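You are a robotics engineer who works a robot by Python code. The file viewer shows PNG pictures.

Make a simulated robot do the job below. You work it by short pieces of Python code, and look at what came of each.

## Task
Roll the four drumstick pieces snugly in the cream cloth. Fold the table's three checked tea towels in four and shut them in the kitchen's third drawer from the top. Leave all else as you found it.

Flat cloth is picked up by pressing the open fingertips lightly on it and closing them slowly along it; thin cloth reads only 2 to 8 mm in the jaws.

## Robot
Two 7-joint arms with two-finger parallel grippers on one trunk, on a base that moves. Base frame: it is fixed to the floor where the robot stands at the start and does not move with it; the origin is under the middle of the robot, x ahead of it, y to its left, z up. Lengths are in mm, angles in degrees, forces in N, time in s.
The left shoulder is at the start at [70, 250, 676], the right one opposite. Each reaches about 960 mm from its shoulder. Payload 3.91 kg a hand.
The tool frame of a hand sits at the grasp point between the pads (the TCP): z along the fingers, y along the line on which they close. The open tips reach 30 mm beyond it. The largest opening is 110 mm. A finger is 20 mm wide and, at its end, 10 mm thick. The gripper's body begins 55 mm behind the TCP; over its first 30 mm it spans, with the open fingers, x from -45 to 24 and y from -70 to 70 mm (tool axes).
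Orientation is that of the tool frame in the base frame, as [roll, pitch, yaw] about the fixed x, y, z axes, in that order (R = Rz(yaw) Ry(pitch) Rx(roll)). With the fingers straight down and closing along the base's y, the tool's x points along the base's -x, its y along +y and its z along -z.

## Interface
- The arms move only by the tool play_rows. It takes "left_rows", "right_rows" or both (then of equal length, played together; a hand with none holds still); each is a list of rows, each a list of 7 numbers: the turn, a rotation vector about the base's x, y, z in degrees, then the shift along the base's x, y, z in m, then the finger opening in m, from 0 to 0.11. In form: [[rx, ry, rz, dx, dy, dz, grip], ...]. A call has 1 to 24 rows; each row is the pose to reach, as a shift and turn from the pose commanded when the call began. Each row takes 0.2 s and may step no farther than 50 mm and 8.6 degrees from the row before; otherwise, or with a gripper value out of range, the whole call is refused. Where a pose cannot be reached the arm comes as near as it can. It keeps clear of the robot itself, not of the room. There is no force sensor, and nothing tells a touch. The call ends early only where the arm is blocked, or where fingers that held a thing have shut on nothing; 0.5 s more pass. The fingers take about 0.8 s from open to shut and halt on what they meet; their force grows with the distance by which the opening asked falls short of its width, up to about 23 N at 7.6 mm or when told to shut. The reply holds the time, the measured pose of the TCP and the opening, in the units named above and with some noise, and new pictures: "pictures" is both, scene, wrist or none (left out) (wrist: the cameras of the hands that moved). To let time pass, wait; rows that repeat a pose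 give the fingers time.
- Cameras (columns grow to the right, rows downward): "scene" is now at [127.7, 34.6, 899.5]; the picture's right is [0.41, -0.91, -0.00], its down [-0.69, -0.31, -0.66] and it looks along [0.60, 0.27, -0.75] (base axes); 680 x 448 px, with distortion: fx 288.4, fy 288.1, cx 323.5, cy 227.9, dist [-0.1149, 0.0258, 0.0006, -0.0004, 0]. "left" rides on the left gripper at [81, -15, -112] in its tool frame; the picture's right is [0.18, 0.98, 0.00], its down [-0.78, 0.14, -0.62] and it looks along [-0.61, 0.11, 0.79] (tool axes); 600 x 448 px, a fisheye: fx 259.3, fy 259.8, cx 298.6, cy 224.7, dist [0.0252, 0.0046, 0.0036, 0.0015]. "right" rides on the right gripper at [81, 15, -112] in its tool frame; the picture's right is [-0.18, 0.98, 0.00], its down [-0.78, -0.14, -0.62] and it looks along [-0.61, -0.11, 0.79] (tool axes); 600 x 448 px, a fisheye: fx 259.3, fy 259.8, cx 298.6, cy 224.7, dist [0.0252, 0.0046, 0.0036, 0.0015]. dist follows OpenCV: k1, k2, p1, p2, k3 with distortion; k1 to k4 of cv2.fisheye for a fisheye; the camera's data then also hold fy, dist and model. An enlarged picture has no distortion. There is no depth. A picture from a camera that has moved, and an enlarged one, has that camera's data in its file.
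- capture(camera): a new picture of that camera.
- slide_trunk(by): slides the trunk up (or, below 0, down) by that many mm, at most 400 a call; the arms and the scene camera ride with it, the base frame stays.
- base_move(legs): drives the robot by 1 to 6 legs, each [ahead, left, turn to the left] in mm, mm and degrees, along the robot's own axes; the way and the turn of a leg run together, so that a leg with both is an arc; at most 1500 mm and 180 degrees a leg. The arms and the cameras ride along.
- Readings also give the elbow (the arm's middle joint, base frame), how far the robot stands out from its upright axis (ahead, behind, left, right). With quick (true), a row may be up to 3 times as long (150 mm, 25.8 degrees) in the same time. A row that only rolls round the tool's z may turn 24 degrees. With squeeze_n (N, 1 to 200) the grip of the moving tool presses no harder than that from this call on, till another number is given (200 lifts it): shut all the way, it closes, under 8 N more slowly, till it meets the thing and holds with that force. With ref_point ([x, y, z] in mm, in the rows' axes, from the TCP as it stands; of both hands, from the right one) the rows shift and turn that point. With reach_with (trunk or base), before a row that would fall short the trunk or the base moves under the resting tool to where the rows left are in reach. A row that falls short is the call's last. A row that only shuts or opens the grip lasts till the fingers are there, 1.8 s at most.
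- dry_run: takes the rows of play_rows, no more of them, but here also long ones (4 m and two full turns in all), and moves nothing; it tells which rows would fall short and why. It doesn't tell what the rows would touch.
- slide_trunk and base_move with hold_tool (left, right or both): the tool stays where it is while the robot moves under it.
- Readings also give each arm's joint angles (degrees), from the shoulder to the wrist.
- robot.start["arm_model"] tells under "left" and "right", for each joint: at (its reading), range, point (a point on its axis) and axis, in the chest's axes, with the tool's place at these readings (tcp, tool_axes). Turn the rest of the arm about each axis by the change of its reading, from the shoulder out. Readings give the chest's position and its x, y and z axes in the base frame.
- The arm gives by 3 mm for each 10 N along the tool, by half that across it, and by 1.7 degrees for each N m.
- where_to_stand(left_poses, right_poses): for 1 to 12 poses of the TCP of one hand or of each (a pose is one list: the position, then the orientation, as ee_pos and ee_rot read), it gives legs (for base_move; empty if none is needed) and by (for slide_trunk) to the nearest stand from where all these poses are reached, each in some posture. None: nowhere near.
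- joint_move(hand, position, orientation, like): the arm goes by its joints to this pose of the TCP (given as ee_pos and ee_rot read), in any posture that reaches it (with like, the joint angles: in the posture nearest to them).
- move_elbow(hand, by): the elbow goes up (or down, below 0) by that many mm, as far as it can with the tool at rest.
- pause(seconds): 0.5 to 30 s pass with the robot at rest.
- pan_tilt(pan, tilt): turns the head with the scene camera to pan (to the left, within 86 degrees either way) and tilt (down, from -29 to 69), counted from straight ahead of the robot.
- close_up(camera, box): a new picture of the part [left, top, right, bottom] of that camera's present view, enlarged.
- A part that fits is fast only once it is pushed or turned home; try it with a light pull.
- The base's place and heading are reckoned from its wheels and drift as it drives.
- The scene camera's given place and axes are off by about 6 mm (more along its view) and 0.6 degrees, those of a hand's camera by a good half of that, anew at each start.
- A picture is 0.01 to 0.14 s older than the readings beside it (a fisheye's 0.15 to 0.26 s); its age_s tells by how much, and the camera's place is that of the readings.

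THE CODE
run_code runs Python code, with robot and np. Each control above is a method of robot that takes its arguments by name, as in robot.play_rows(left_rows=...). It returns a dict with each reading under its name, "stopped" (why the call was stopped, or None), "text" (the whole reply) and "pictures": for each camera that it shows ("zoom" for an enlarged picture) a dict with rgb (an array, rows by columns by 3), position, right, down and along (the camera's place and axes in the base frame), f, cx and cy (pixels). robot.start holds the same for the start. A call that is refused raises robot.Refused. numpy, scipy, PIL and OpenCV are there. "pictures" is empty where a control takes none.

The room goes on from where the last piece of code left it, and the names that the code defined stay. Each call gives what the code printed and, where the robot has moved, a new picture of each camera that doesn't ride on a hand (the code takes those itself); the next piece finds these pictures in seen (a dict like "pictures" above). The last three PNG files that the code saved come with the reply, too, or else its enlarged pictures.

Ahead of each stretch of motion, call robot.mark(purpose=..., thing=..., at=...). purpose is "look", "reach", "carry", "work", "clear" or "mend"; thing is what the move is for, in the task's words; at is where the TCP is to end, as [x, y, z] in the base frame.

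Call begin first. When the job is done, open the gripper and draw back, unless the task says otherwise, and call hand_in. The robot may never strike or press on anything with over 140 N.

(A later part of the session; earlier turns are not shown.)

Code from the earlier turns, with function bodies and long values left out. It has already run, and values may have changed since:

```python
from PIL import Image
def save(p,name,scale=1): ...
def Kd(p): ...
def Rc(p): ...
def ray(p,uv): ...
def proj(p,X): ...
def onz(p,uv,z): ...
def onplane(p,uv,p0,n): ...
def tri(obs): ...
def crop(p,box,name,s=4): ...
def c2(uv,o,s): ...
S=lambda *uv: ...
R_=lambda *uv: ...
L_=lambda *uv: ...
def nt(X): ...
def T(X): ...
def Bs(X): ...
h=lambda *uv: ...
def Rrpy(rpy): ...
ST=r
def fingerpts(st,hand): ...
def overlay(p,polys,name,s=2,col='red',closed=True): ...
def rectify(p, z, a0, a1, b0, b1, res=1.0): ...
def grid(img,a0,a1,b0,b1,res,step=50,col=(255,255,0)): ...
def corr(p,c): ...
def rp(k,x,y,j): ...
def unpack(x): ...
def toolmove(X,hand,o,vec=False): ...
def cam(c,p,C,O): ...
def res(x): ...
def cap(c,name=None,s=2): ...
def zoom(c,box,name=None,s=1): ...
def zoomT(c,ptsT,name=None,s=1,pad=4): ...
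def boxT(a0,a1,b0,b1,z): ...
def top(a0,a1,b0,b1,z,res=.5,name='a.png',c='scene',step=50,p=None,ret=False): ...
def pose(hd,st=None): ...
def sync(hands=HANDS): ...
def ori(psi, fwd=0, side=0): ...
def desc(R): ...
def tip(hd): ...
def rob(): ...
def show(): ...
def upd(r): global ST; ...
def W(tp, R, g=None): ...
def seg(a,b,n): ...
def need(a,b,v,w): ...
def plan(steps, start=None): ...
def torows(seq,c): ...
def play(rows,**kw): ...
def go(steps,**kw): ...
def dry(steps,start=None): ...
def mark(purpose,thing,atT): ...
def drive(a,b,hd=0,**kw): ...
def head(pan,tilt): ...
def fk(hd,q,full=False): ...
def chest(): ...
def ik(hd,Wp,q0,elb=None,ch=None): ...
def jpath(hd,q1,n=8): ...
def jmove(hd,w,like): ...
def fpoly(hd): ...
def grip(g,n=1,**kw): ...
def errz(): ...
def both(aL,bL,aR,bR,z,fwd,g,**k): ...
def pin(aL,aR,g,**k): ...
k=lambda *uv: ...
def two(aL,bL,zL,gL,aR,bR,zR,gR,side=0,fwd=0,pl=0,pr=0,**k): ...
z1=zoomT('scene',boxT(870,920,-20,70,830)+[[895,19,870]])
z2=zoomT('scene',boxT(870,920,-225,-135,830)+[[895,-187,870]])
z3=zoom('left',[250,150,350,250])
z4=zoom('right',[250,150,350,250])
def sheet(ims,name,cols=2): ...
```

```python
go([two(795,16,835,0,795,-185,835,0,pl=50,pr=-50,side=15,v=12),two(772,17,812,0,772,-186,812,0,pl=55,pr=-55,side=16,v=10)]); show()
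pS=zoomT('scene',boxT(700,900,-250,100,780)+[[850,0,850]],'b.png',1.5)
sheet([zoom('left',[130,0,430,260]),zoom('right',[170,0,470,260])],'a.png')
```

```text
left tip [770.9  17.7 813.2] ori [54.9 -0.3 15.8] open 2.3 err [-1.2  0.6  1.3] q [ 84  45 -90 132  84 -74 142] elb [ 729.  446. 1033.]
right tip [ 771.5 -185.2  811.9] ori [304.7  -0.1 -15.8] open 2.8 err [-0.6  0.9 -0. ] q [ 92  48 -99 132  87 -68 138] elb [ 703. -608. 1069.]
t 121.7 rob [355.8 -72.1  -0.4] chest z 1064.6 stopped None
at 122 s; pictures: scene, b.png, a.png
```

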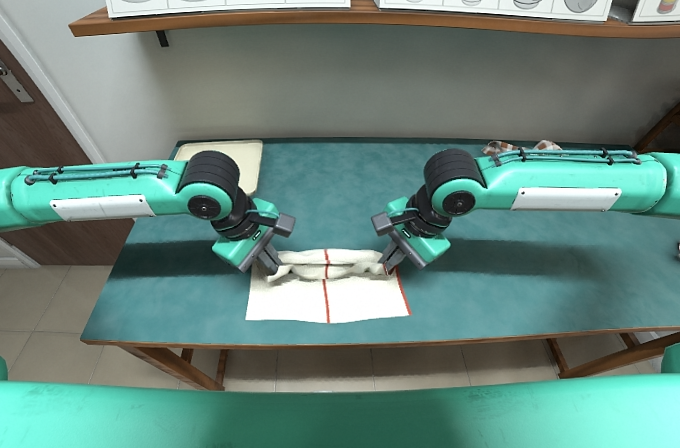

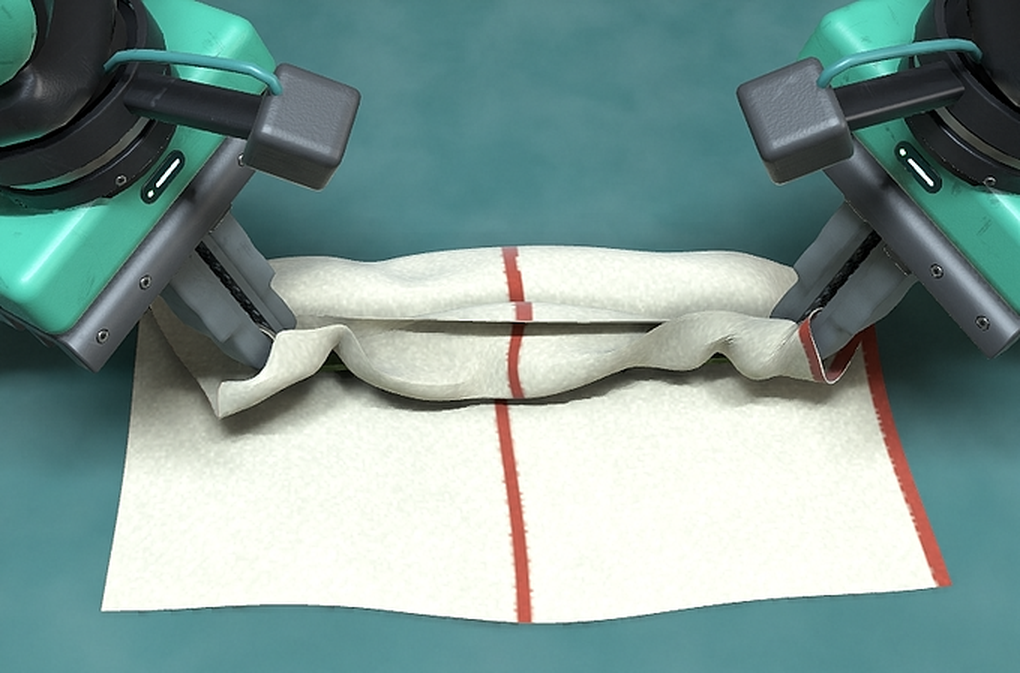

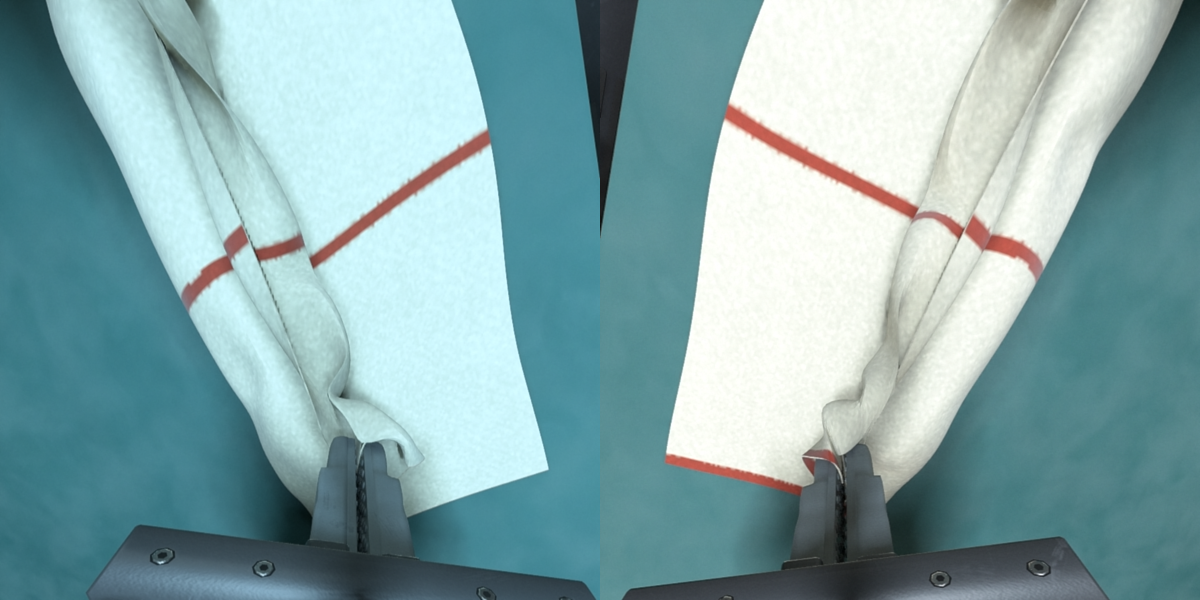

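```python
mark('mend','the cream cloth',[1020,20,822])
go([two(790,16,840,0,790,-185,840,0,pl=48,pr=-48,side=14,v=16),two(835,17,858,0,835,-187,858,0,pl=28,pr=-28,side=8,v=18),two(890,19,838,0,890,-188,838,0,pl=8,pr=-8,side=3,v=18),two(925,20,802,0,925,-189,802,0,v=15)]); show()
pS=zoomT('scene',boxT(660,1000,-250,100,780)+[[920,0,850]],'b.png',1.5)
```

```text
left tip [924.4  21.2 802.5] ori [359.8  -0.1   0.1] open 2.2 err [-0.6  1.3  0.5] q [ 89  31 -95 102  88 -85  72] elb [ 786.  366. 1057.]
right tip [ 925.3 -188.   801.9] ori [359.8  -0.2   0. ] open 2.8 err [ 0.2  1.  -0.1] q [  94   33 -101  103   91  -80   69] elb [ 770. -522. 1086.]
t 125.0 rob [355.8 -72.1  -0.4] chest z 1063.9 stopped None
at 125 s; pictures: scene, b.png
```

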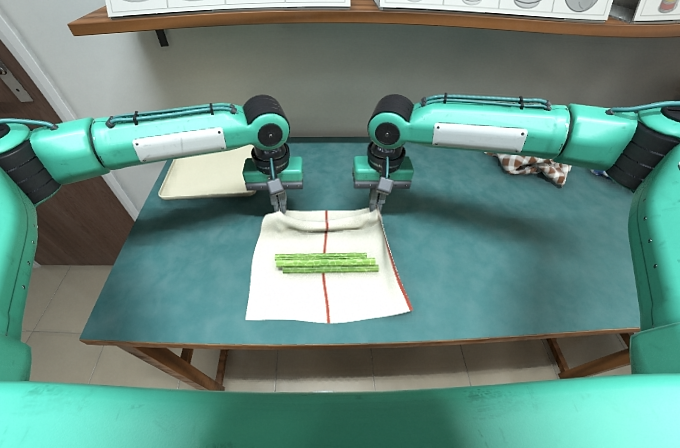

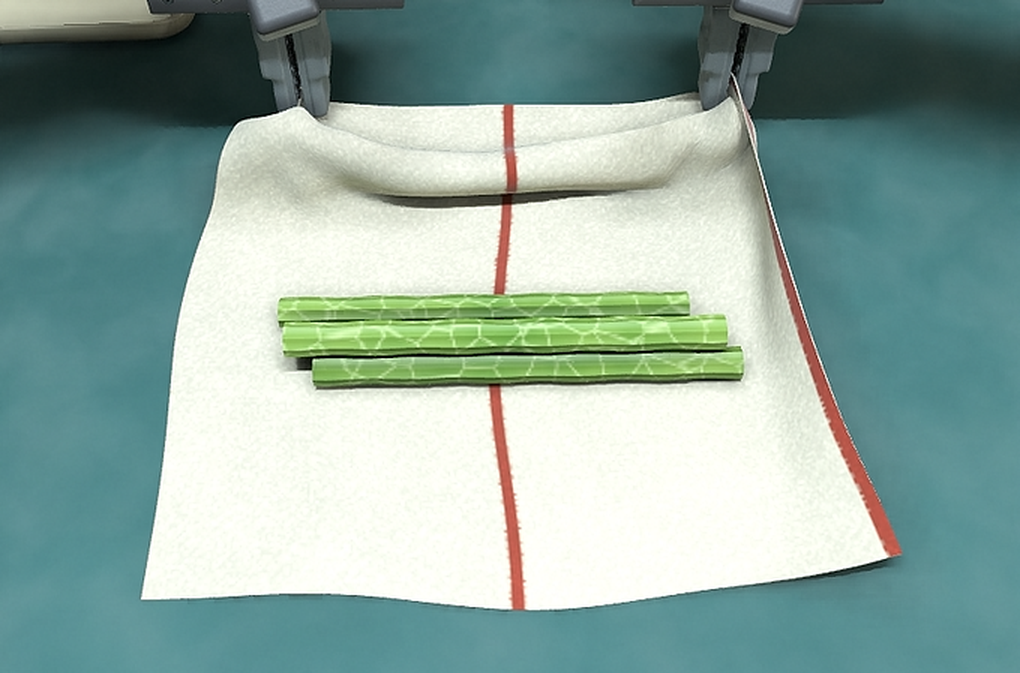

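```python
mark('clear','the cream cloth',[945,25,845])
go([two(936,20,781,0,931,-189,781,0,v=8)])
go([two(937,26,781,14,932,-195,781,14,n=2),two(940,36,782,34,936,-205,782,34,n=3),two(950,36,800,36,946,-205,800,36,v=10),two(960,30,822,36,958,-200,822,36,v=16)]); show()
pS=zoomT('scene',boxT(660,1000,-250,100,780),'b.png',1.5)
sheet([zoom('left',[130,0,430,260]),zoom('right',[170,0,470,260])],'a.png')
```

```text
left tip [959.2  30.4 823. ] ori [360.    0.1   0.1] open 34.2 err [-0.7  0.4  1. ] q [ 91  30 -94  96  90 -86  66] elb [ 788.  361. 1068.]
right tip [ 958.1 -198.9  821.6] ori [359.8  -0.   -0.1] open 36.9 err [ 0.1  1.1 -0.4] q [  96   32 -100   97   94  -82   64] elb [ 771. -519. 1093.]
t 128.7 rob [355.7 -72.   -0.4] chest z 1062.3 stopped None
at 129 s; pictures: scene, b.png, a.png
```

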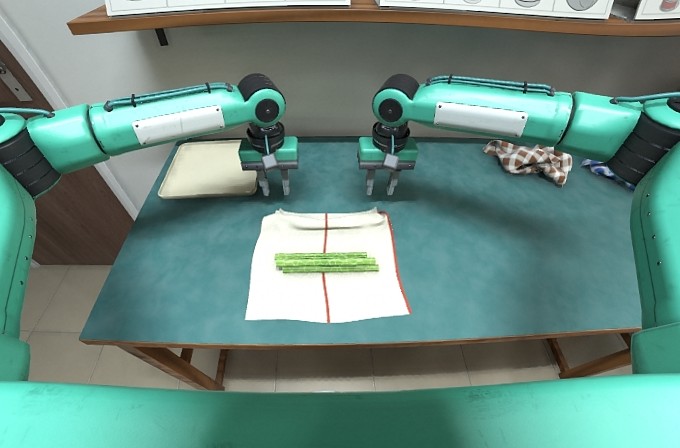

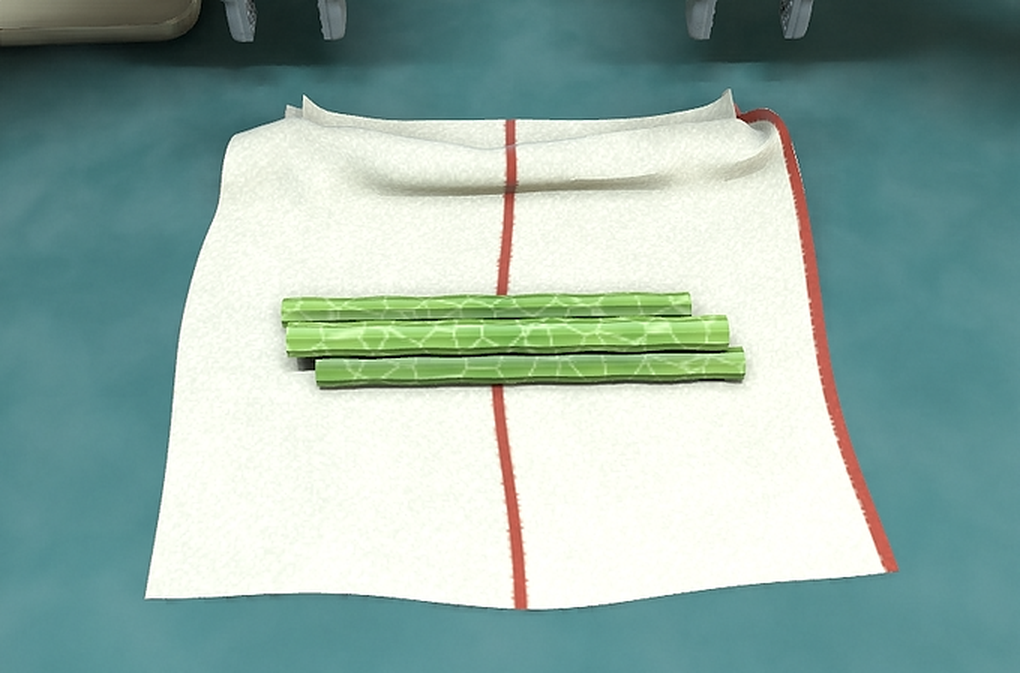

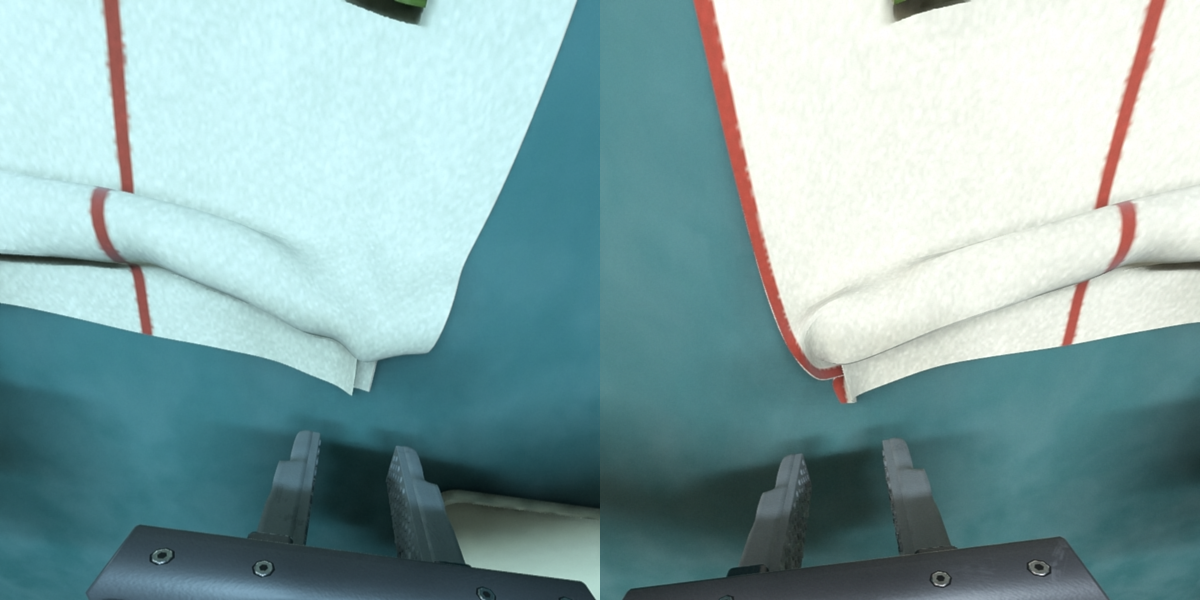

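```python
mark('mend','the cream cloth',[985,0,809])
go([two(880,0,815,70,880,-165,815,70,v=30),two(858,-2,790,70,858,-164,790,70,v=16),two(860,-2,778.4,70,860,-164,779.3,70,v=6),two(925,0,778.4,84,925,-166,779.3,84,v=11)]); print(errz())
pS=zoomT('scene',boxT(660,1000,-250,100,780),'b.png',1.5)
sheet([zoom('left',[130,40,430,300]),zoom('right',[170,40,470,300])],'a.png')
```

```text
({'left': 1.6, 'right': 0.3}, {'left': 780.0, 'right': 779.6})
at 132 s; pictures: scene, b.png, a.png
```

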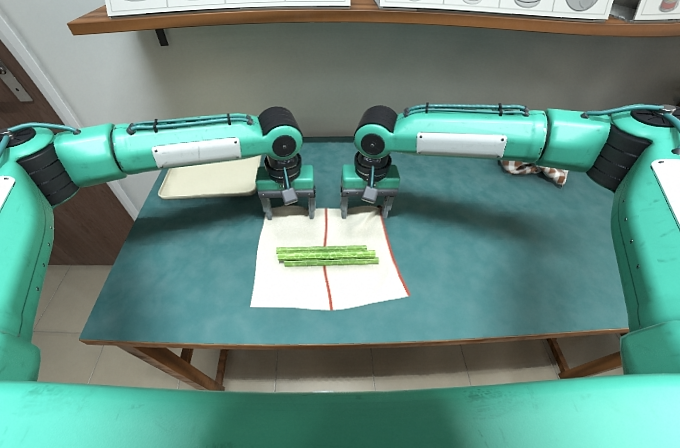

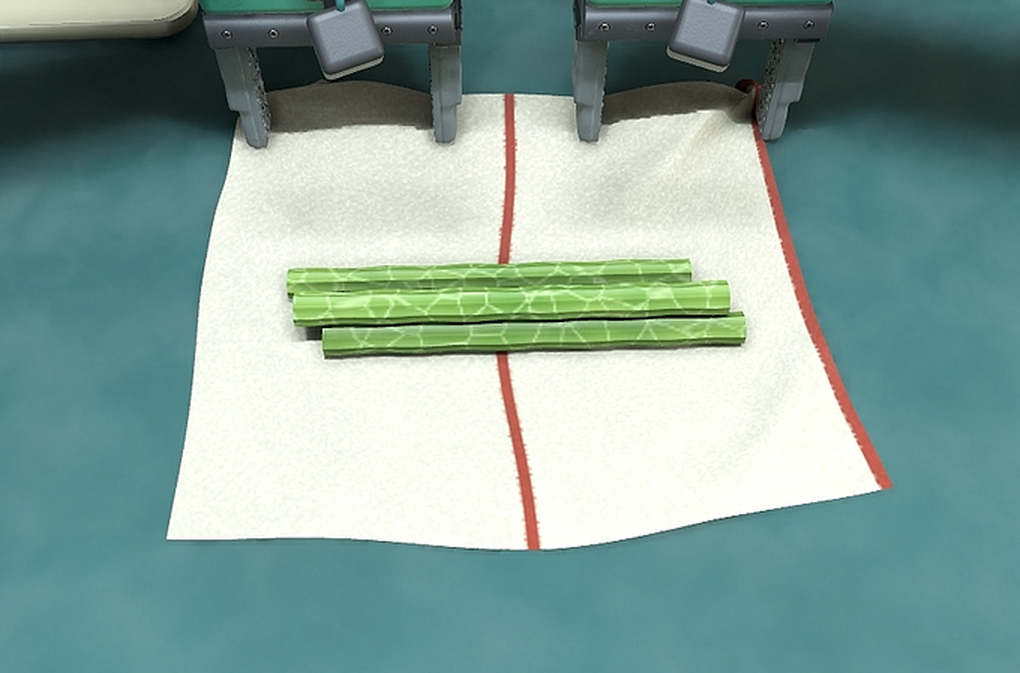

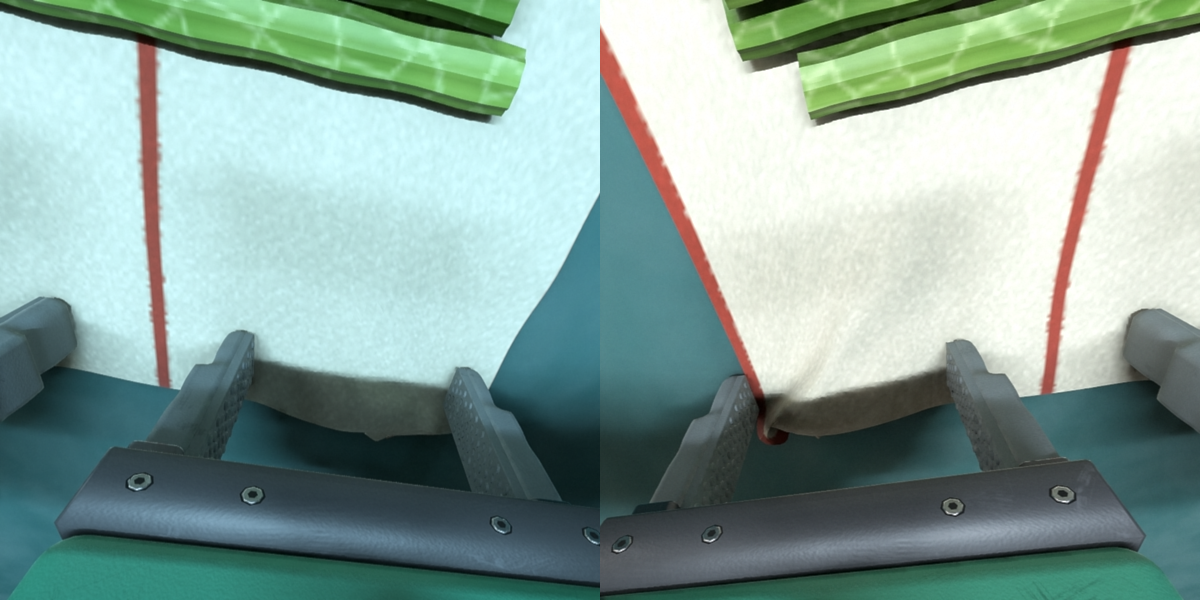

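```python
z1=zoomT('scene',boxT(915,985,-70,70,780)); z2=zoomT('scene',boxT(915,985,-230,-90,780))
z3=zoom('left',[230,165,380,255]); z4=zoom('right',[220,165,370,255])
sheet([z1,z2,z3,z4],'a.png')
pC=top(660,1020,-270,110,778,.45,'b.png',step=20)
```

```text
at 132 s; pictures: a.png, b.png
```

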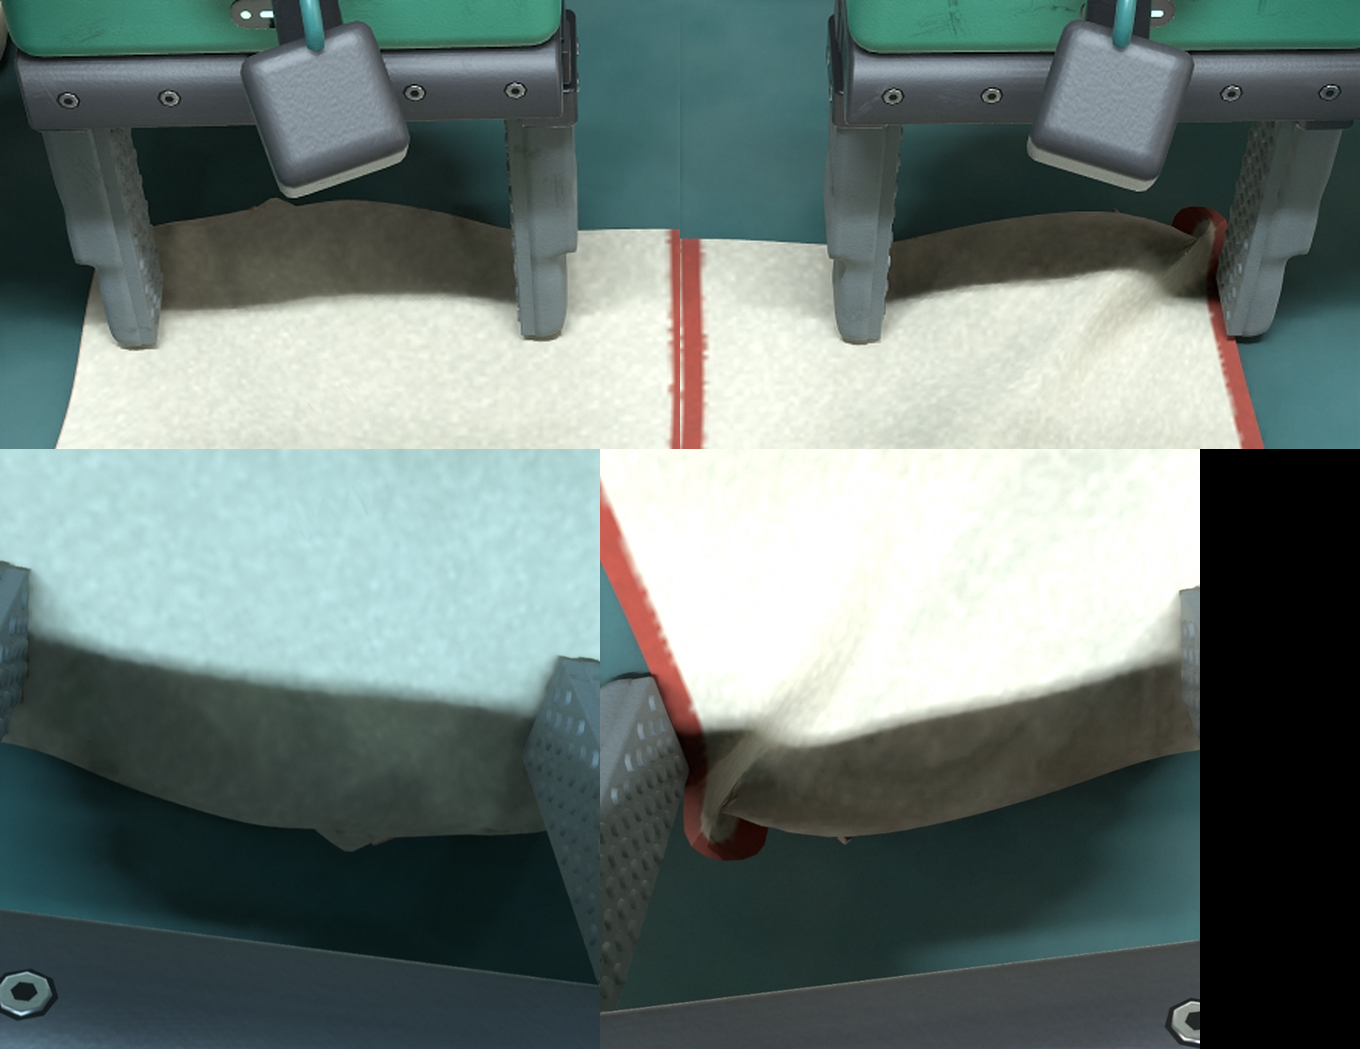

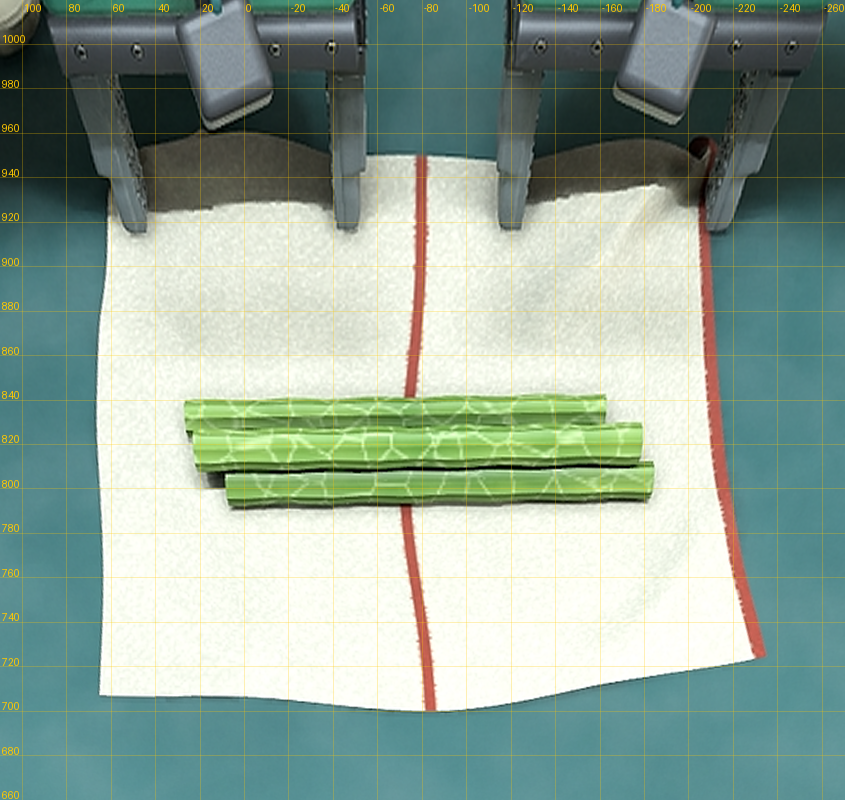

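```python
def tw(L,R,**k):  # each: (a,b,z,psi,fwd,side,g)
    return dict(left=W(L[:3],ori(*L[3:6]),L[6]),right=W(R[:3],ori(*R[3:6]),R[6]),**k)
mark('reach','the cream cloth',[727,18,806])
go([tw((924,2,805,0,0,0,84),(924,-168,805,0,0,0,84),v=14),tw((850,22,845,-45,0,0,66),(850,-186,845,48,0,0,66)),tw((735,18,815,-90,0,0,55),(742,-180,815,98,0,0,55)),tw((727.5,18,790,-90,-.3,0,55),(736.5,-177,790,98,-.3,0,55),v=14)]); show()
pL=zoom('left',[180,60,420,290]); pR=zoom('right',[180,60,420,290])
sheet([grid(rectify(pL,778,680,800,-30,90,.22),680,800,-30,90,.22,10,(255,150,0)),grid(rectify(pR,778,680,800,-250,-130,.22),680,800,-250,-130,.22,10,(255,150,0))],'a.png')
pS=zoomT('scene',boxT(660,1000,-250,100,780),'b.png',1.5)
```

```text
left tip [726.8  18.7 791.2] ori [269.8  -0.3   0. ] open 55.5 err [-0.7  0.7  1.2] q [ 88  34 -98 134  83 -85  11] elb [ 776.  383. 1048.]
right tip [ 736.5 -176.2  790.3] ori [97.8 -0.3 -0.1] open 53.9 err [-0.   0.7  0.3] q [  94   36 -103  134   84  -80    0] elb [ 758. -541. 1078.]
t 136.2 rob [355.7 -72.   -0.4] chest z 1059.7 stopped None
at 136 s; pictures: scene, a.png, b.png
```

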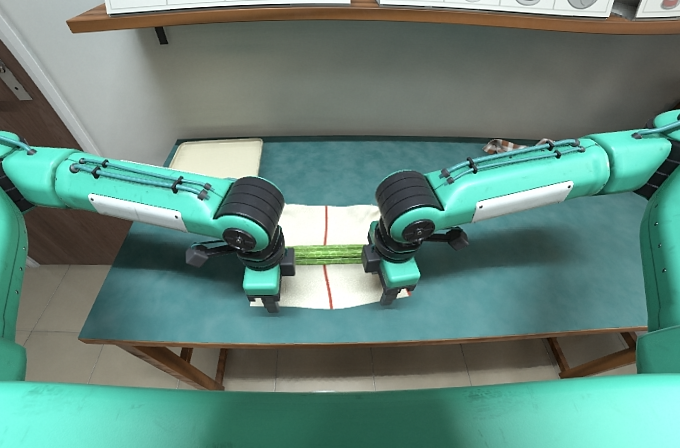

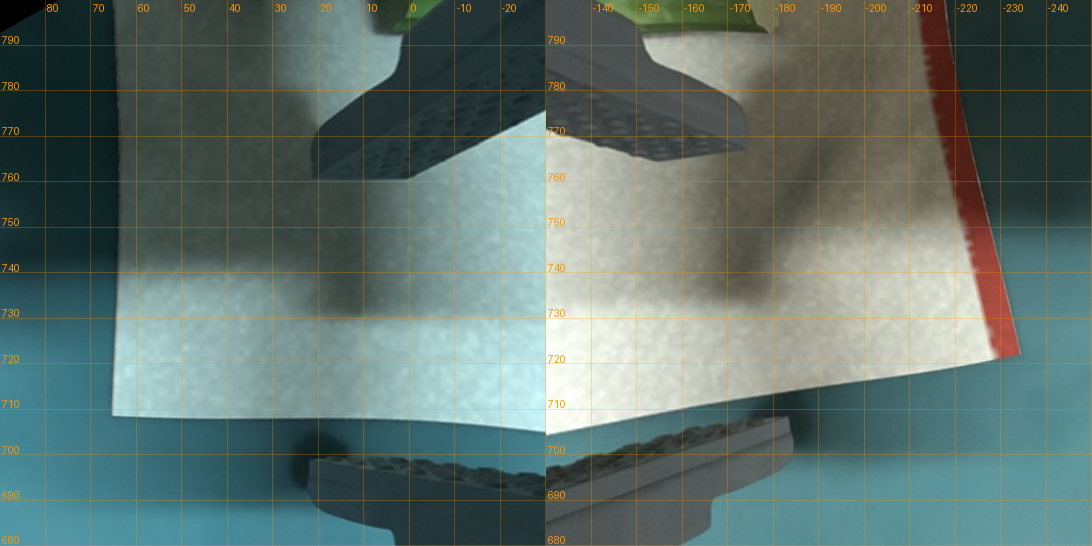

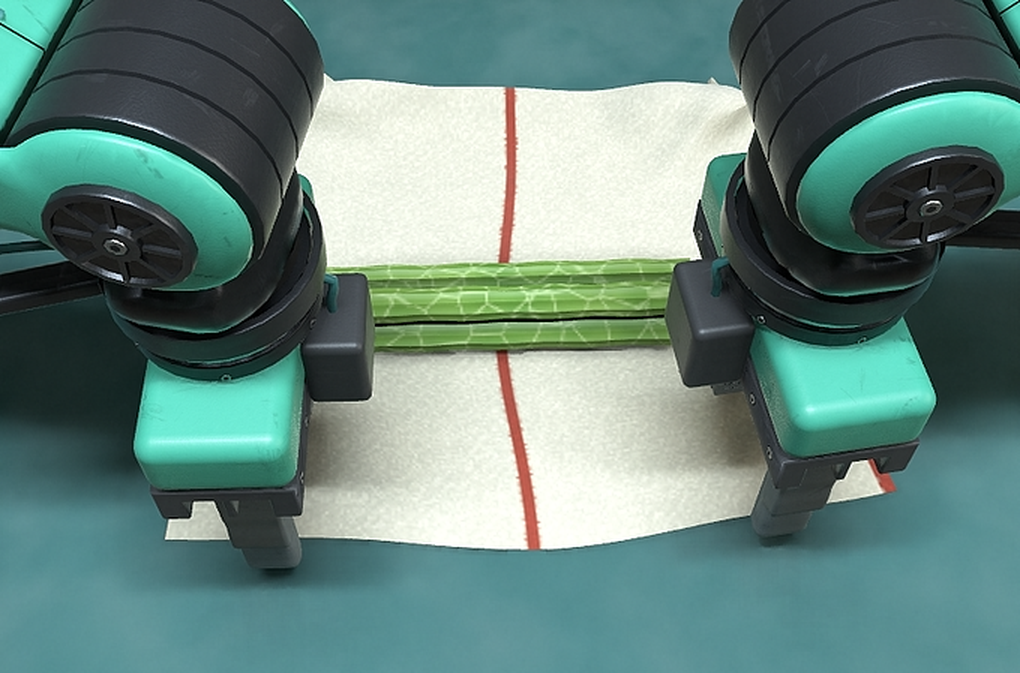

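```python
def pn(d,g,z=775.6,**k): return tw((729+d,18,z,-90,-.3,0,g),(735+d*.99,-177+d*.139,z,98,-.3,0,g),**k)
go([pn(0,55,781,v=6),pn(0,55,v=3)]); print(errz())
mark('work','the cream cloth',[760,18,830])
go([pn(20,15,n=8),pn(25,0,n=1),pn(25,0,n=2)]); print(errz(),ST['left_opening'],ST['right_opening'])
go([tw((760,18,800,-90,5,0,0),(763,-174,800,94,5,0,0),v=9)]); show()
pS=zoomT('scene',boxT(660,1000,-250,100,780),'b.png',1.5)
sheet([zoom('left',[200,60,400,260]),zoom('right',[200,60,400,260])],'a.png')
```

```text
({'left': 3.1, 'right': 3.4}, {'left': 778.7, 'right': 779.0})
({'left': 3.4, 'right': 3.5}, {'left': 779.0, 'right': 779.1}) 10.4 11.8
left tip [759.3  18.2 800.5] ori [269.8   5.2  -0. ] open 10.7 err [-0.6  0.2  0.5] q [ 88  34 -95 126  90 -86   2] elb [ 774.  388. 1050.]
right tip [ 762.8 -173.   800.9] ori [93.9  5.  -0.4] open 11.8 err [-0.2  0.8  0.9] q [  94   36 -101  126   92  -81   -5] elb [ 759. -540. 1078.]
t 141.4 rob [355.7 -72.   -0.4] chest z 1059.9 stopped None
at 141 s; pictures: scene, b.png, a.png
```

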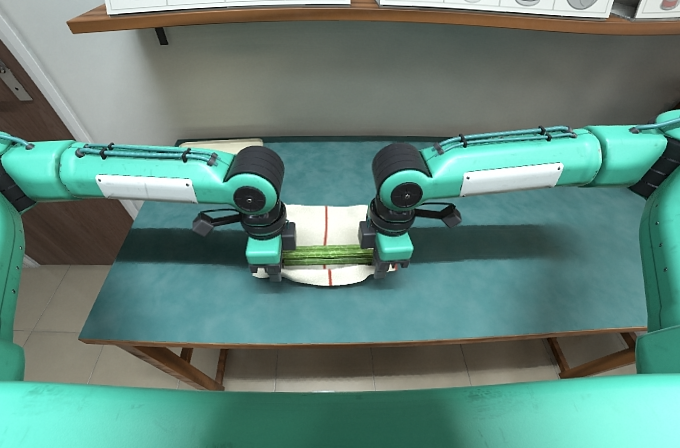

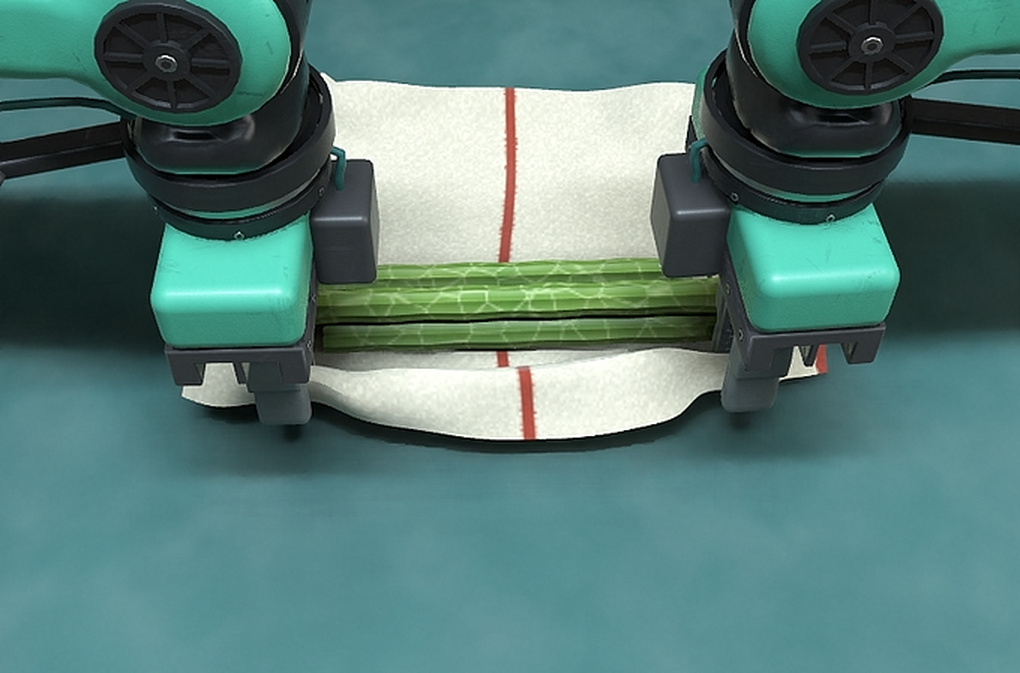

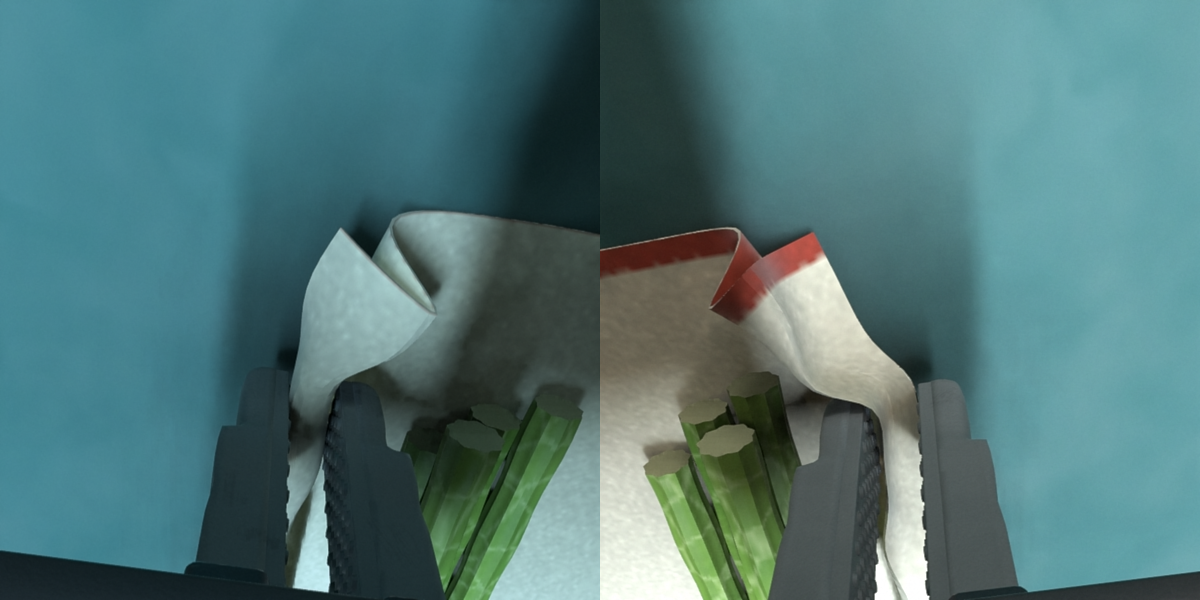

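```python
def sy(a,z,fwd,g,bL=18,bR=-174,**k): return tw((a,bL,z,-89.3,fwd,0,g),(a+2.5,bR,z,90.7,fwd,0,g),**k)
go([sy(780,821,12,0,v=11),sy(810,829,22,0,v=11),sy(840,820,32,0,v=10)]); show()
pS=zoomT('scene',boxT(720,980,-250,100,780),'b.png',1.5)
sheet([zoom('left',[200,60,400,260]),zoom('right',[200,60,400,260])],'a.png')
```

```text
left tip [839.3  18.6 820.1] ori [270.4  32.1   0.2] open 8.1 err [-0.6  0.7  0.1] q [ 86  29 -92  96 116 -98 -21] elb [ 792.  353. 1033.]
right tip [ 842.  -172.7  819.7] ori [90.9 31.8 -0.2] open 2.3 err [-0.6  1.2 -0.2] q [ 91  29 -98  95 119 -96 -26] elb [ 783. -500. 1059.]
t 144.1 rob [355.8 -72.1  -0.4] chest z 1056.8 stopped None
at 144 s; pictures: scene, b.png, a.png
```

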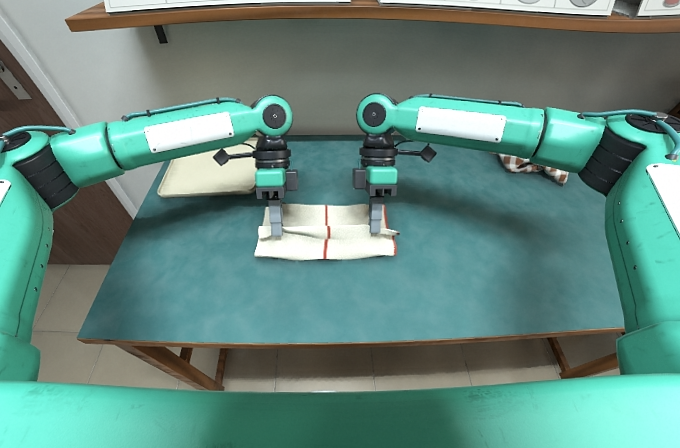

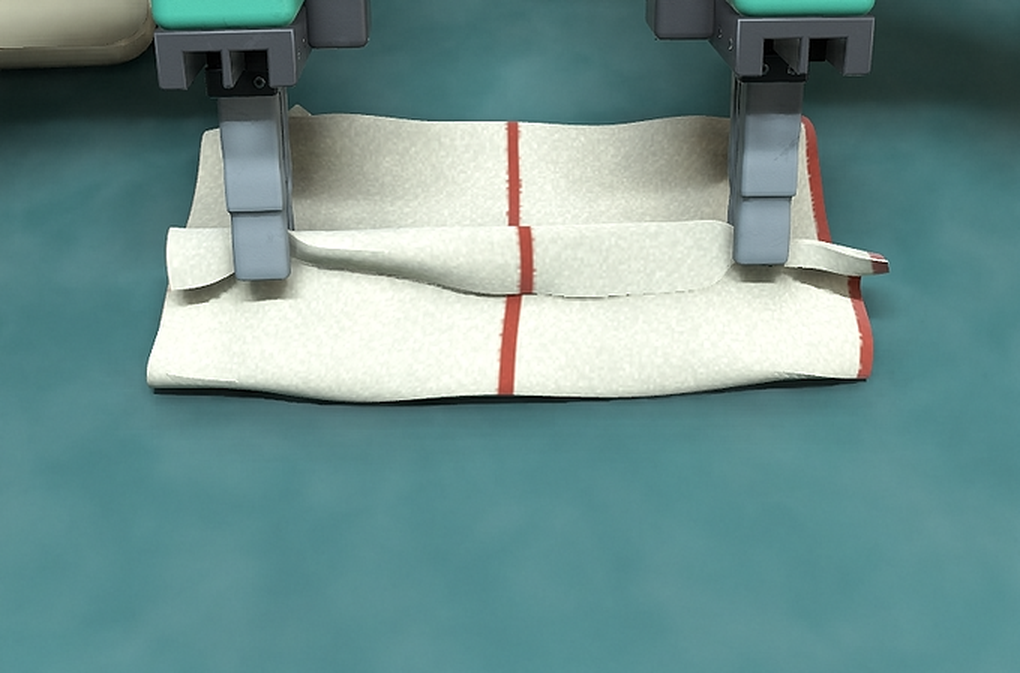

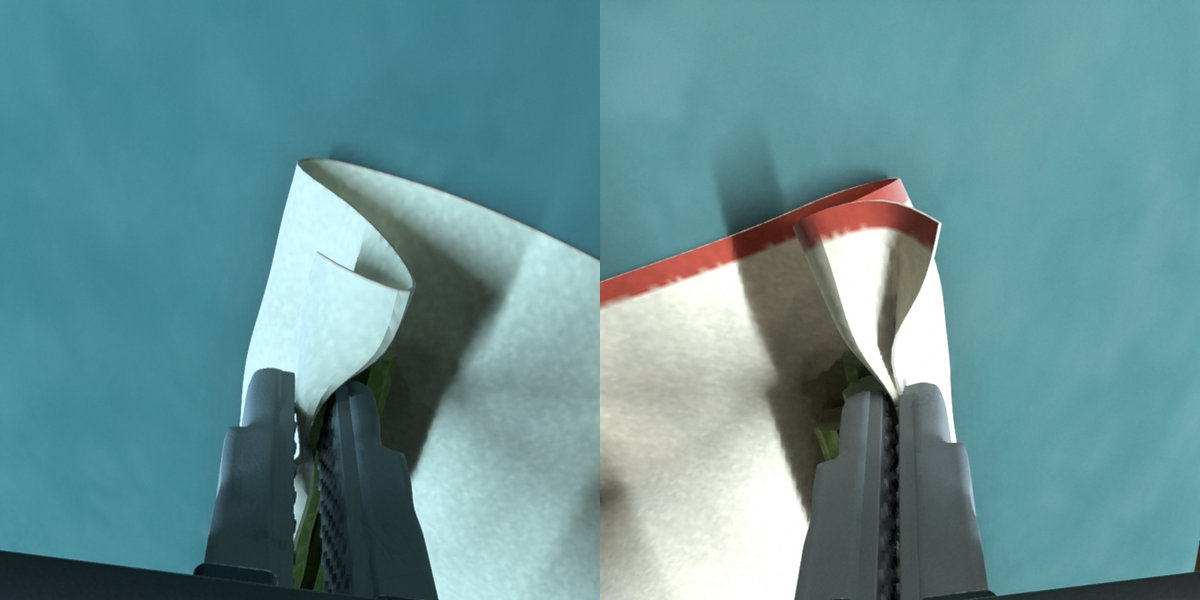

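```python
print('rear',T(onz(pS,[k(200,388),k(510,395),k(830,379)],784)),'far',T(onz(pS,[k(512,122)],780)))
go([sy(860,808,38,0,v=8),sy(872,796,42,0,v=7)]); show()
pS=zoomT('scene',boxT(720,980,-250,100,780),'b.png',1.5)
sheet([zoom('left',[200,60,400,260]),zoom('right',[200,60,400,260])],'a.png')
```

```text
rear [[ 807.7   46.4  784. ]
 [ 802.4  -75.4  784. ]
 [ 807.8 -202.1  784. ]] far [[952.5 -79.8 780. ]]
left tip [871.3  18.5 797.9] ori [270.5  42.2   0.3] open 8.0 err [-0.6  0.7  1.8] q [  83   24  -93   81  121 -105  -29] elb [ 804.  320. 1012.]
right tip [ 874.8 -173.1  796.9] ori [90.7 42.2 -0. ] open 2.3 err [0.3 0.9 0.8] q [  86   23  -98   79  123 -103  -34] elb [ 798. -463. 1031.]
t 145.9 rob [355.8 -72.1  -0.4] chest z 1059.7 stopped None
at 146 s; pictures: scene, b.png, a.png
```

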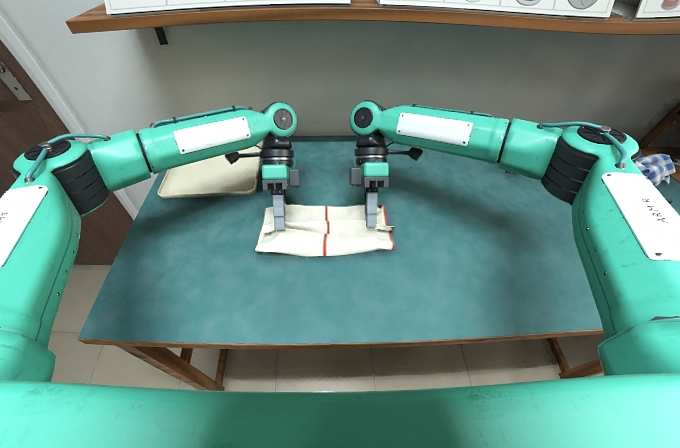

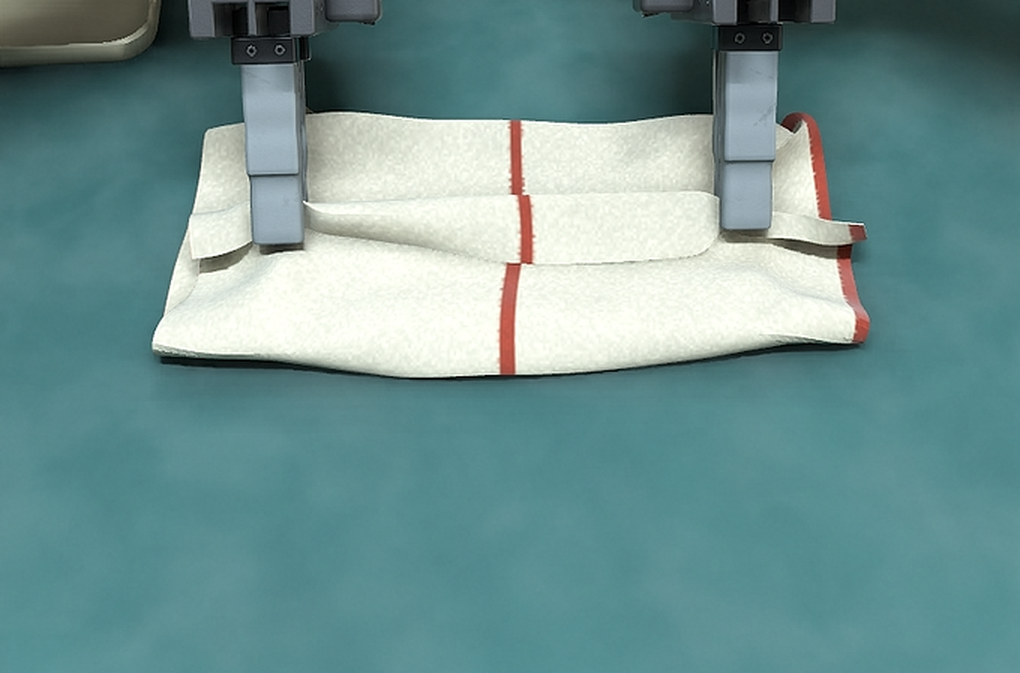

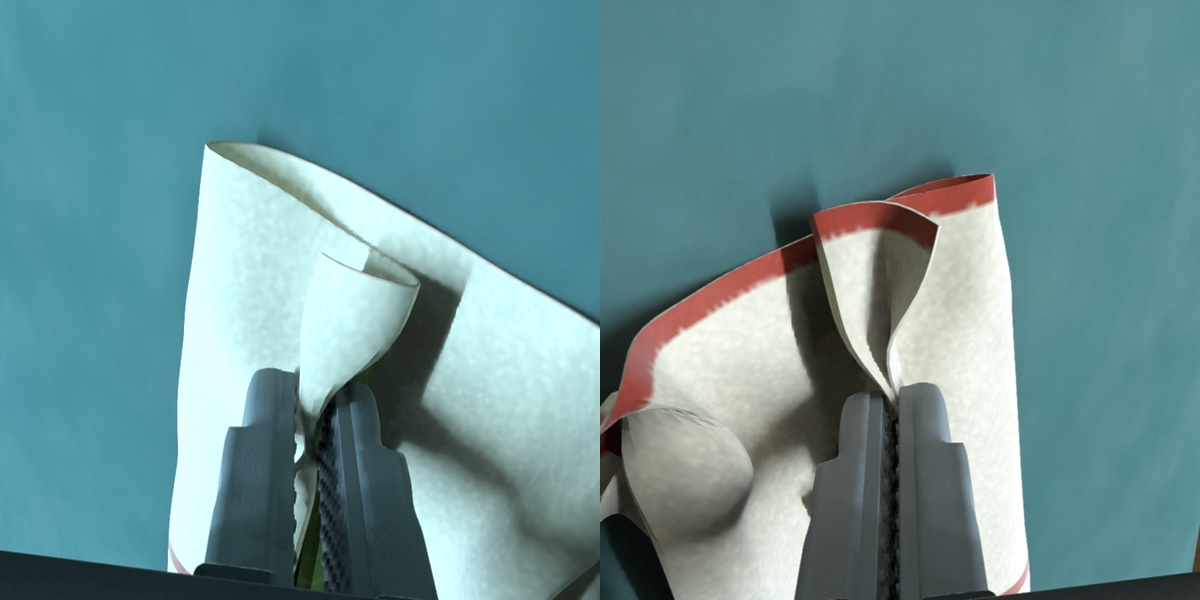

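```python
go([sy(882,795,42,0,v=5),sy(888,790,42,0,v=5)]); print(errz())
mark('clear','the cream cloth',[890,5,850])
go([sy(888,794,42,18,n=2),sy(897,806,40,24,v=8),sy(890,828,20,70,bL=8,bR=-164,v=16)]); show()
pS=zoomT('scene',boxT(760,980,-250,100,780),'b.png',1.5)
sheet([zoom('left',[200,60,400,260]),zoom('right',[200,60,400,260])],'a.png')
```

```text
({'left': 0.8, 'right': 5.1}, {'left': 790.9, 'right': 795.4})
left tip [888.9   8.2 829.2] ori [270.4  20.2   0.3] open 70.4 err [-1.   0.4  1.2] q [ 90  27 -92  94 108 -95 -22] elb [ 797.  343. 1056.]
right tip [ 892.4 -162.9  828.3] ori [90.6 20.1 -0.2] open 69.8 err [-0.1  1.   0.3] q [ 93  27 -98  93 111 -92 -26] elb [ 788. -487. 1078.]
t 150.3 rob [355.8 -72.1  -0.4] chest z 1059.0 stopped None
at 150 s; pictures: scene, b.png, a.png
```

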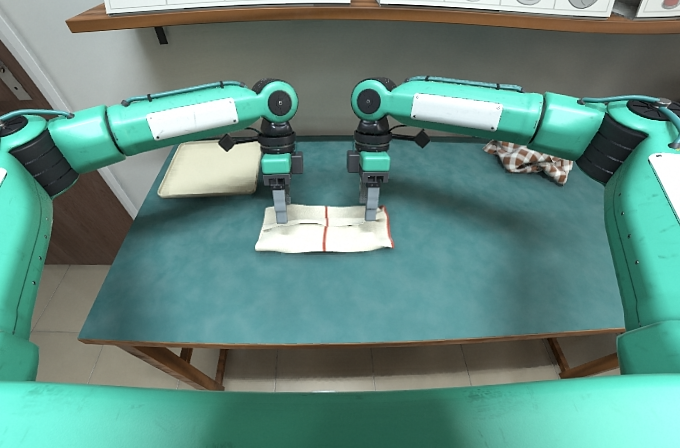

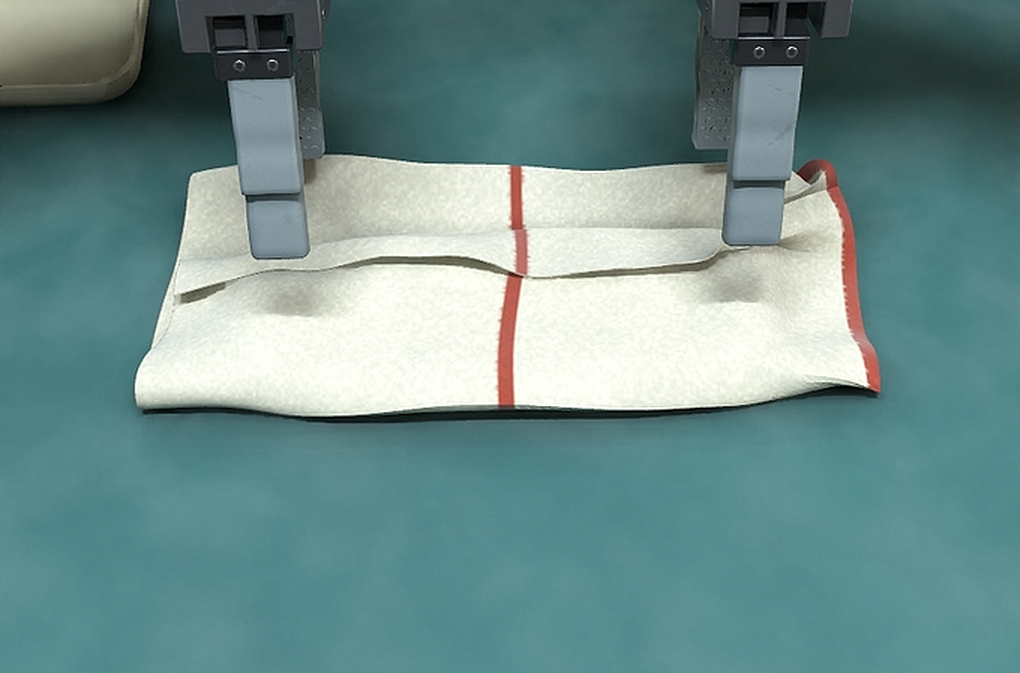

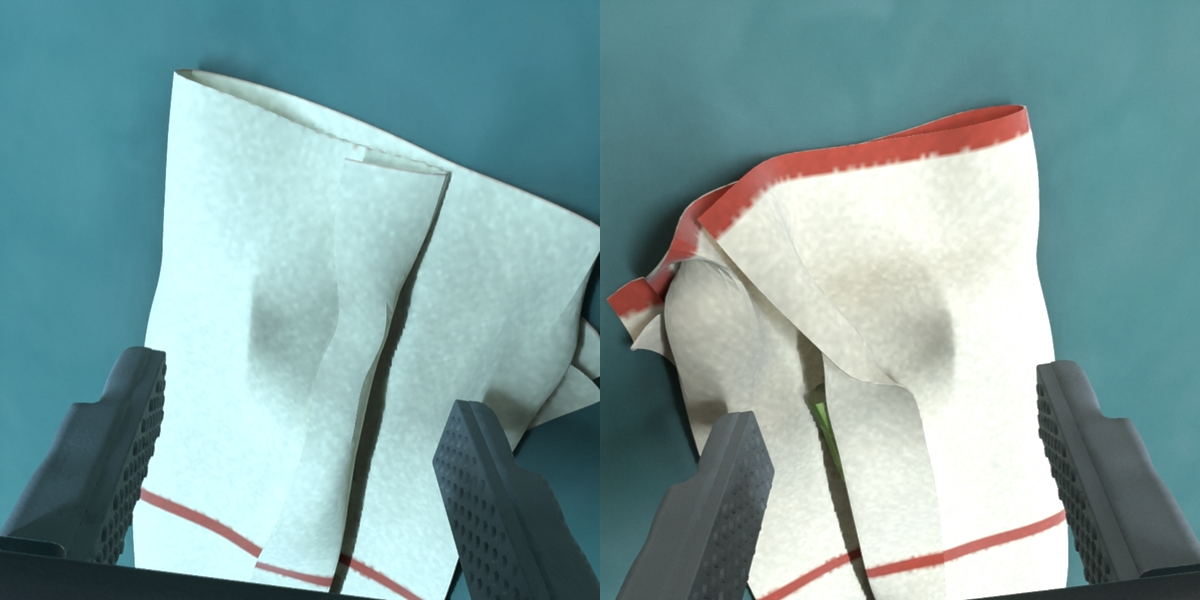

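```python
zl=zoom('left',[200,60,400,260]); zr=zoom('right',[200,60,400,260])
for n,o in dict(hemedge=[(pS,k(521,276)),(zl,(259,567)),(zr,(343,561))],ridge=[(pS,k(521,230)),(zl,(332,584)),(zr,(268,573))],rear=[(pS,k(506,407)),(zl,(141,492)),(zr,(464,516))]).items():
    X,e=tri(o); print(n,T(X),e)
print('stick',T(onz(zr,[(222,405),(238,450)],785)))
sheet([grid(rectify(zl,790,790,980,-80,90,.3),790,980,-80,90,.3,10,(255,150,0)),grid(rectify(zr,790,790,980,-240,-70,.3),790,980,-240,-70,.3,10,(255,150,0))],'a.png')
```

```text
hemedge [877.3 -80.4 796.8] [1.1, 1.3, 0.7]
ridge [905.2 -81.3 790.6] [0.3, 0.8, 0.8]
rear [821.5 -73.3 788.9] [2.2, 2.2, 1.5]
stick [[ 903.8 -150.7  785. ]
 [ 902.6 -133.1  785. ]]
at 150 s; pictures: a.png
```

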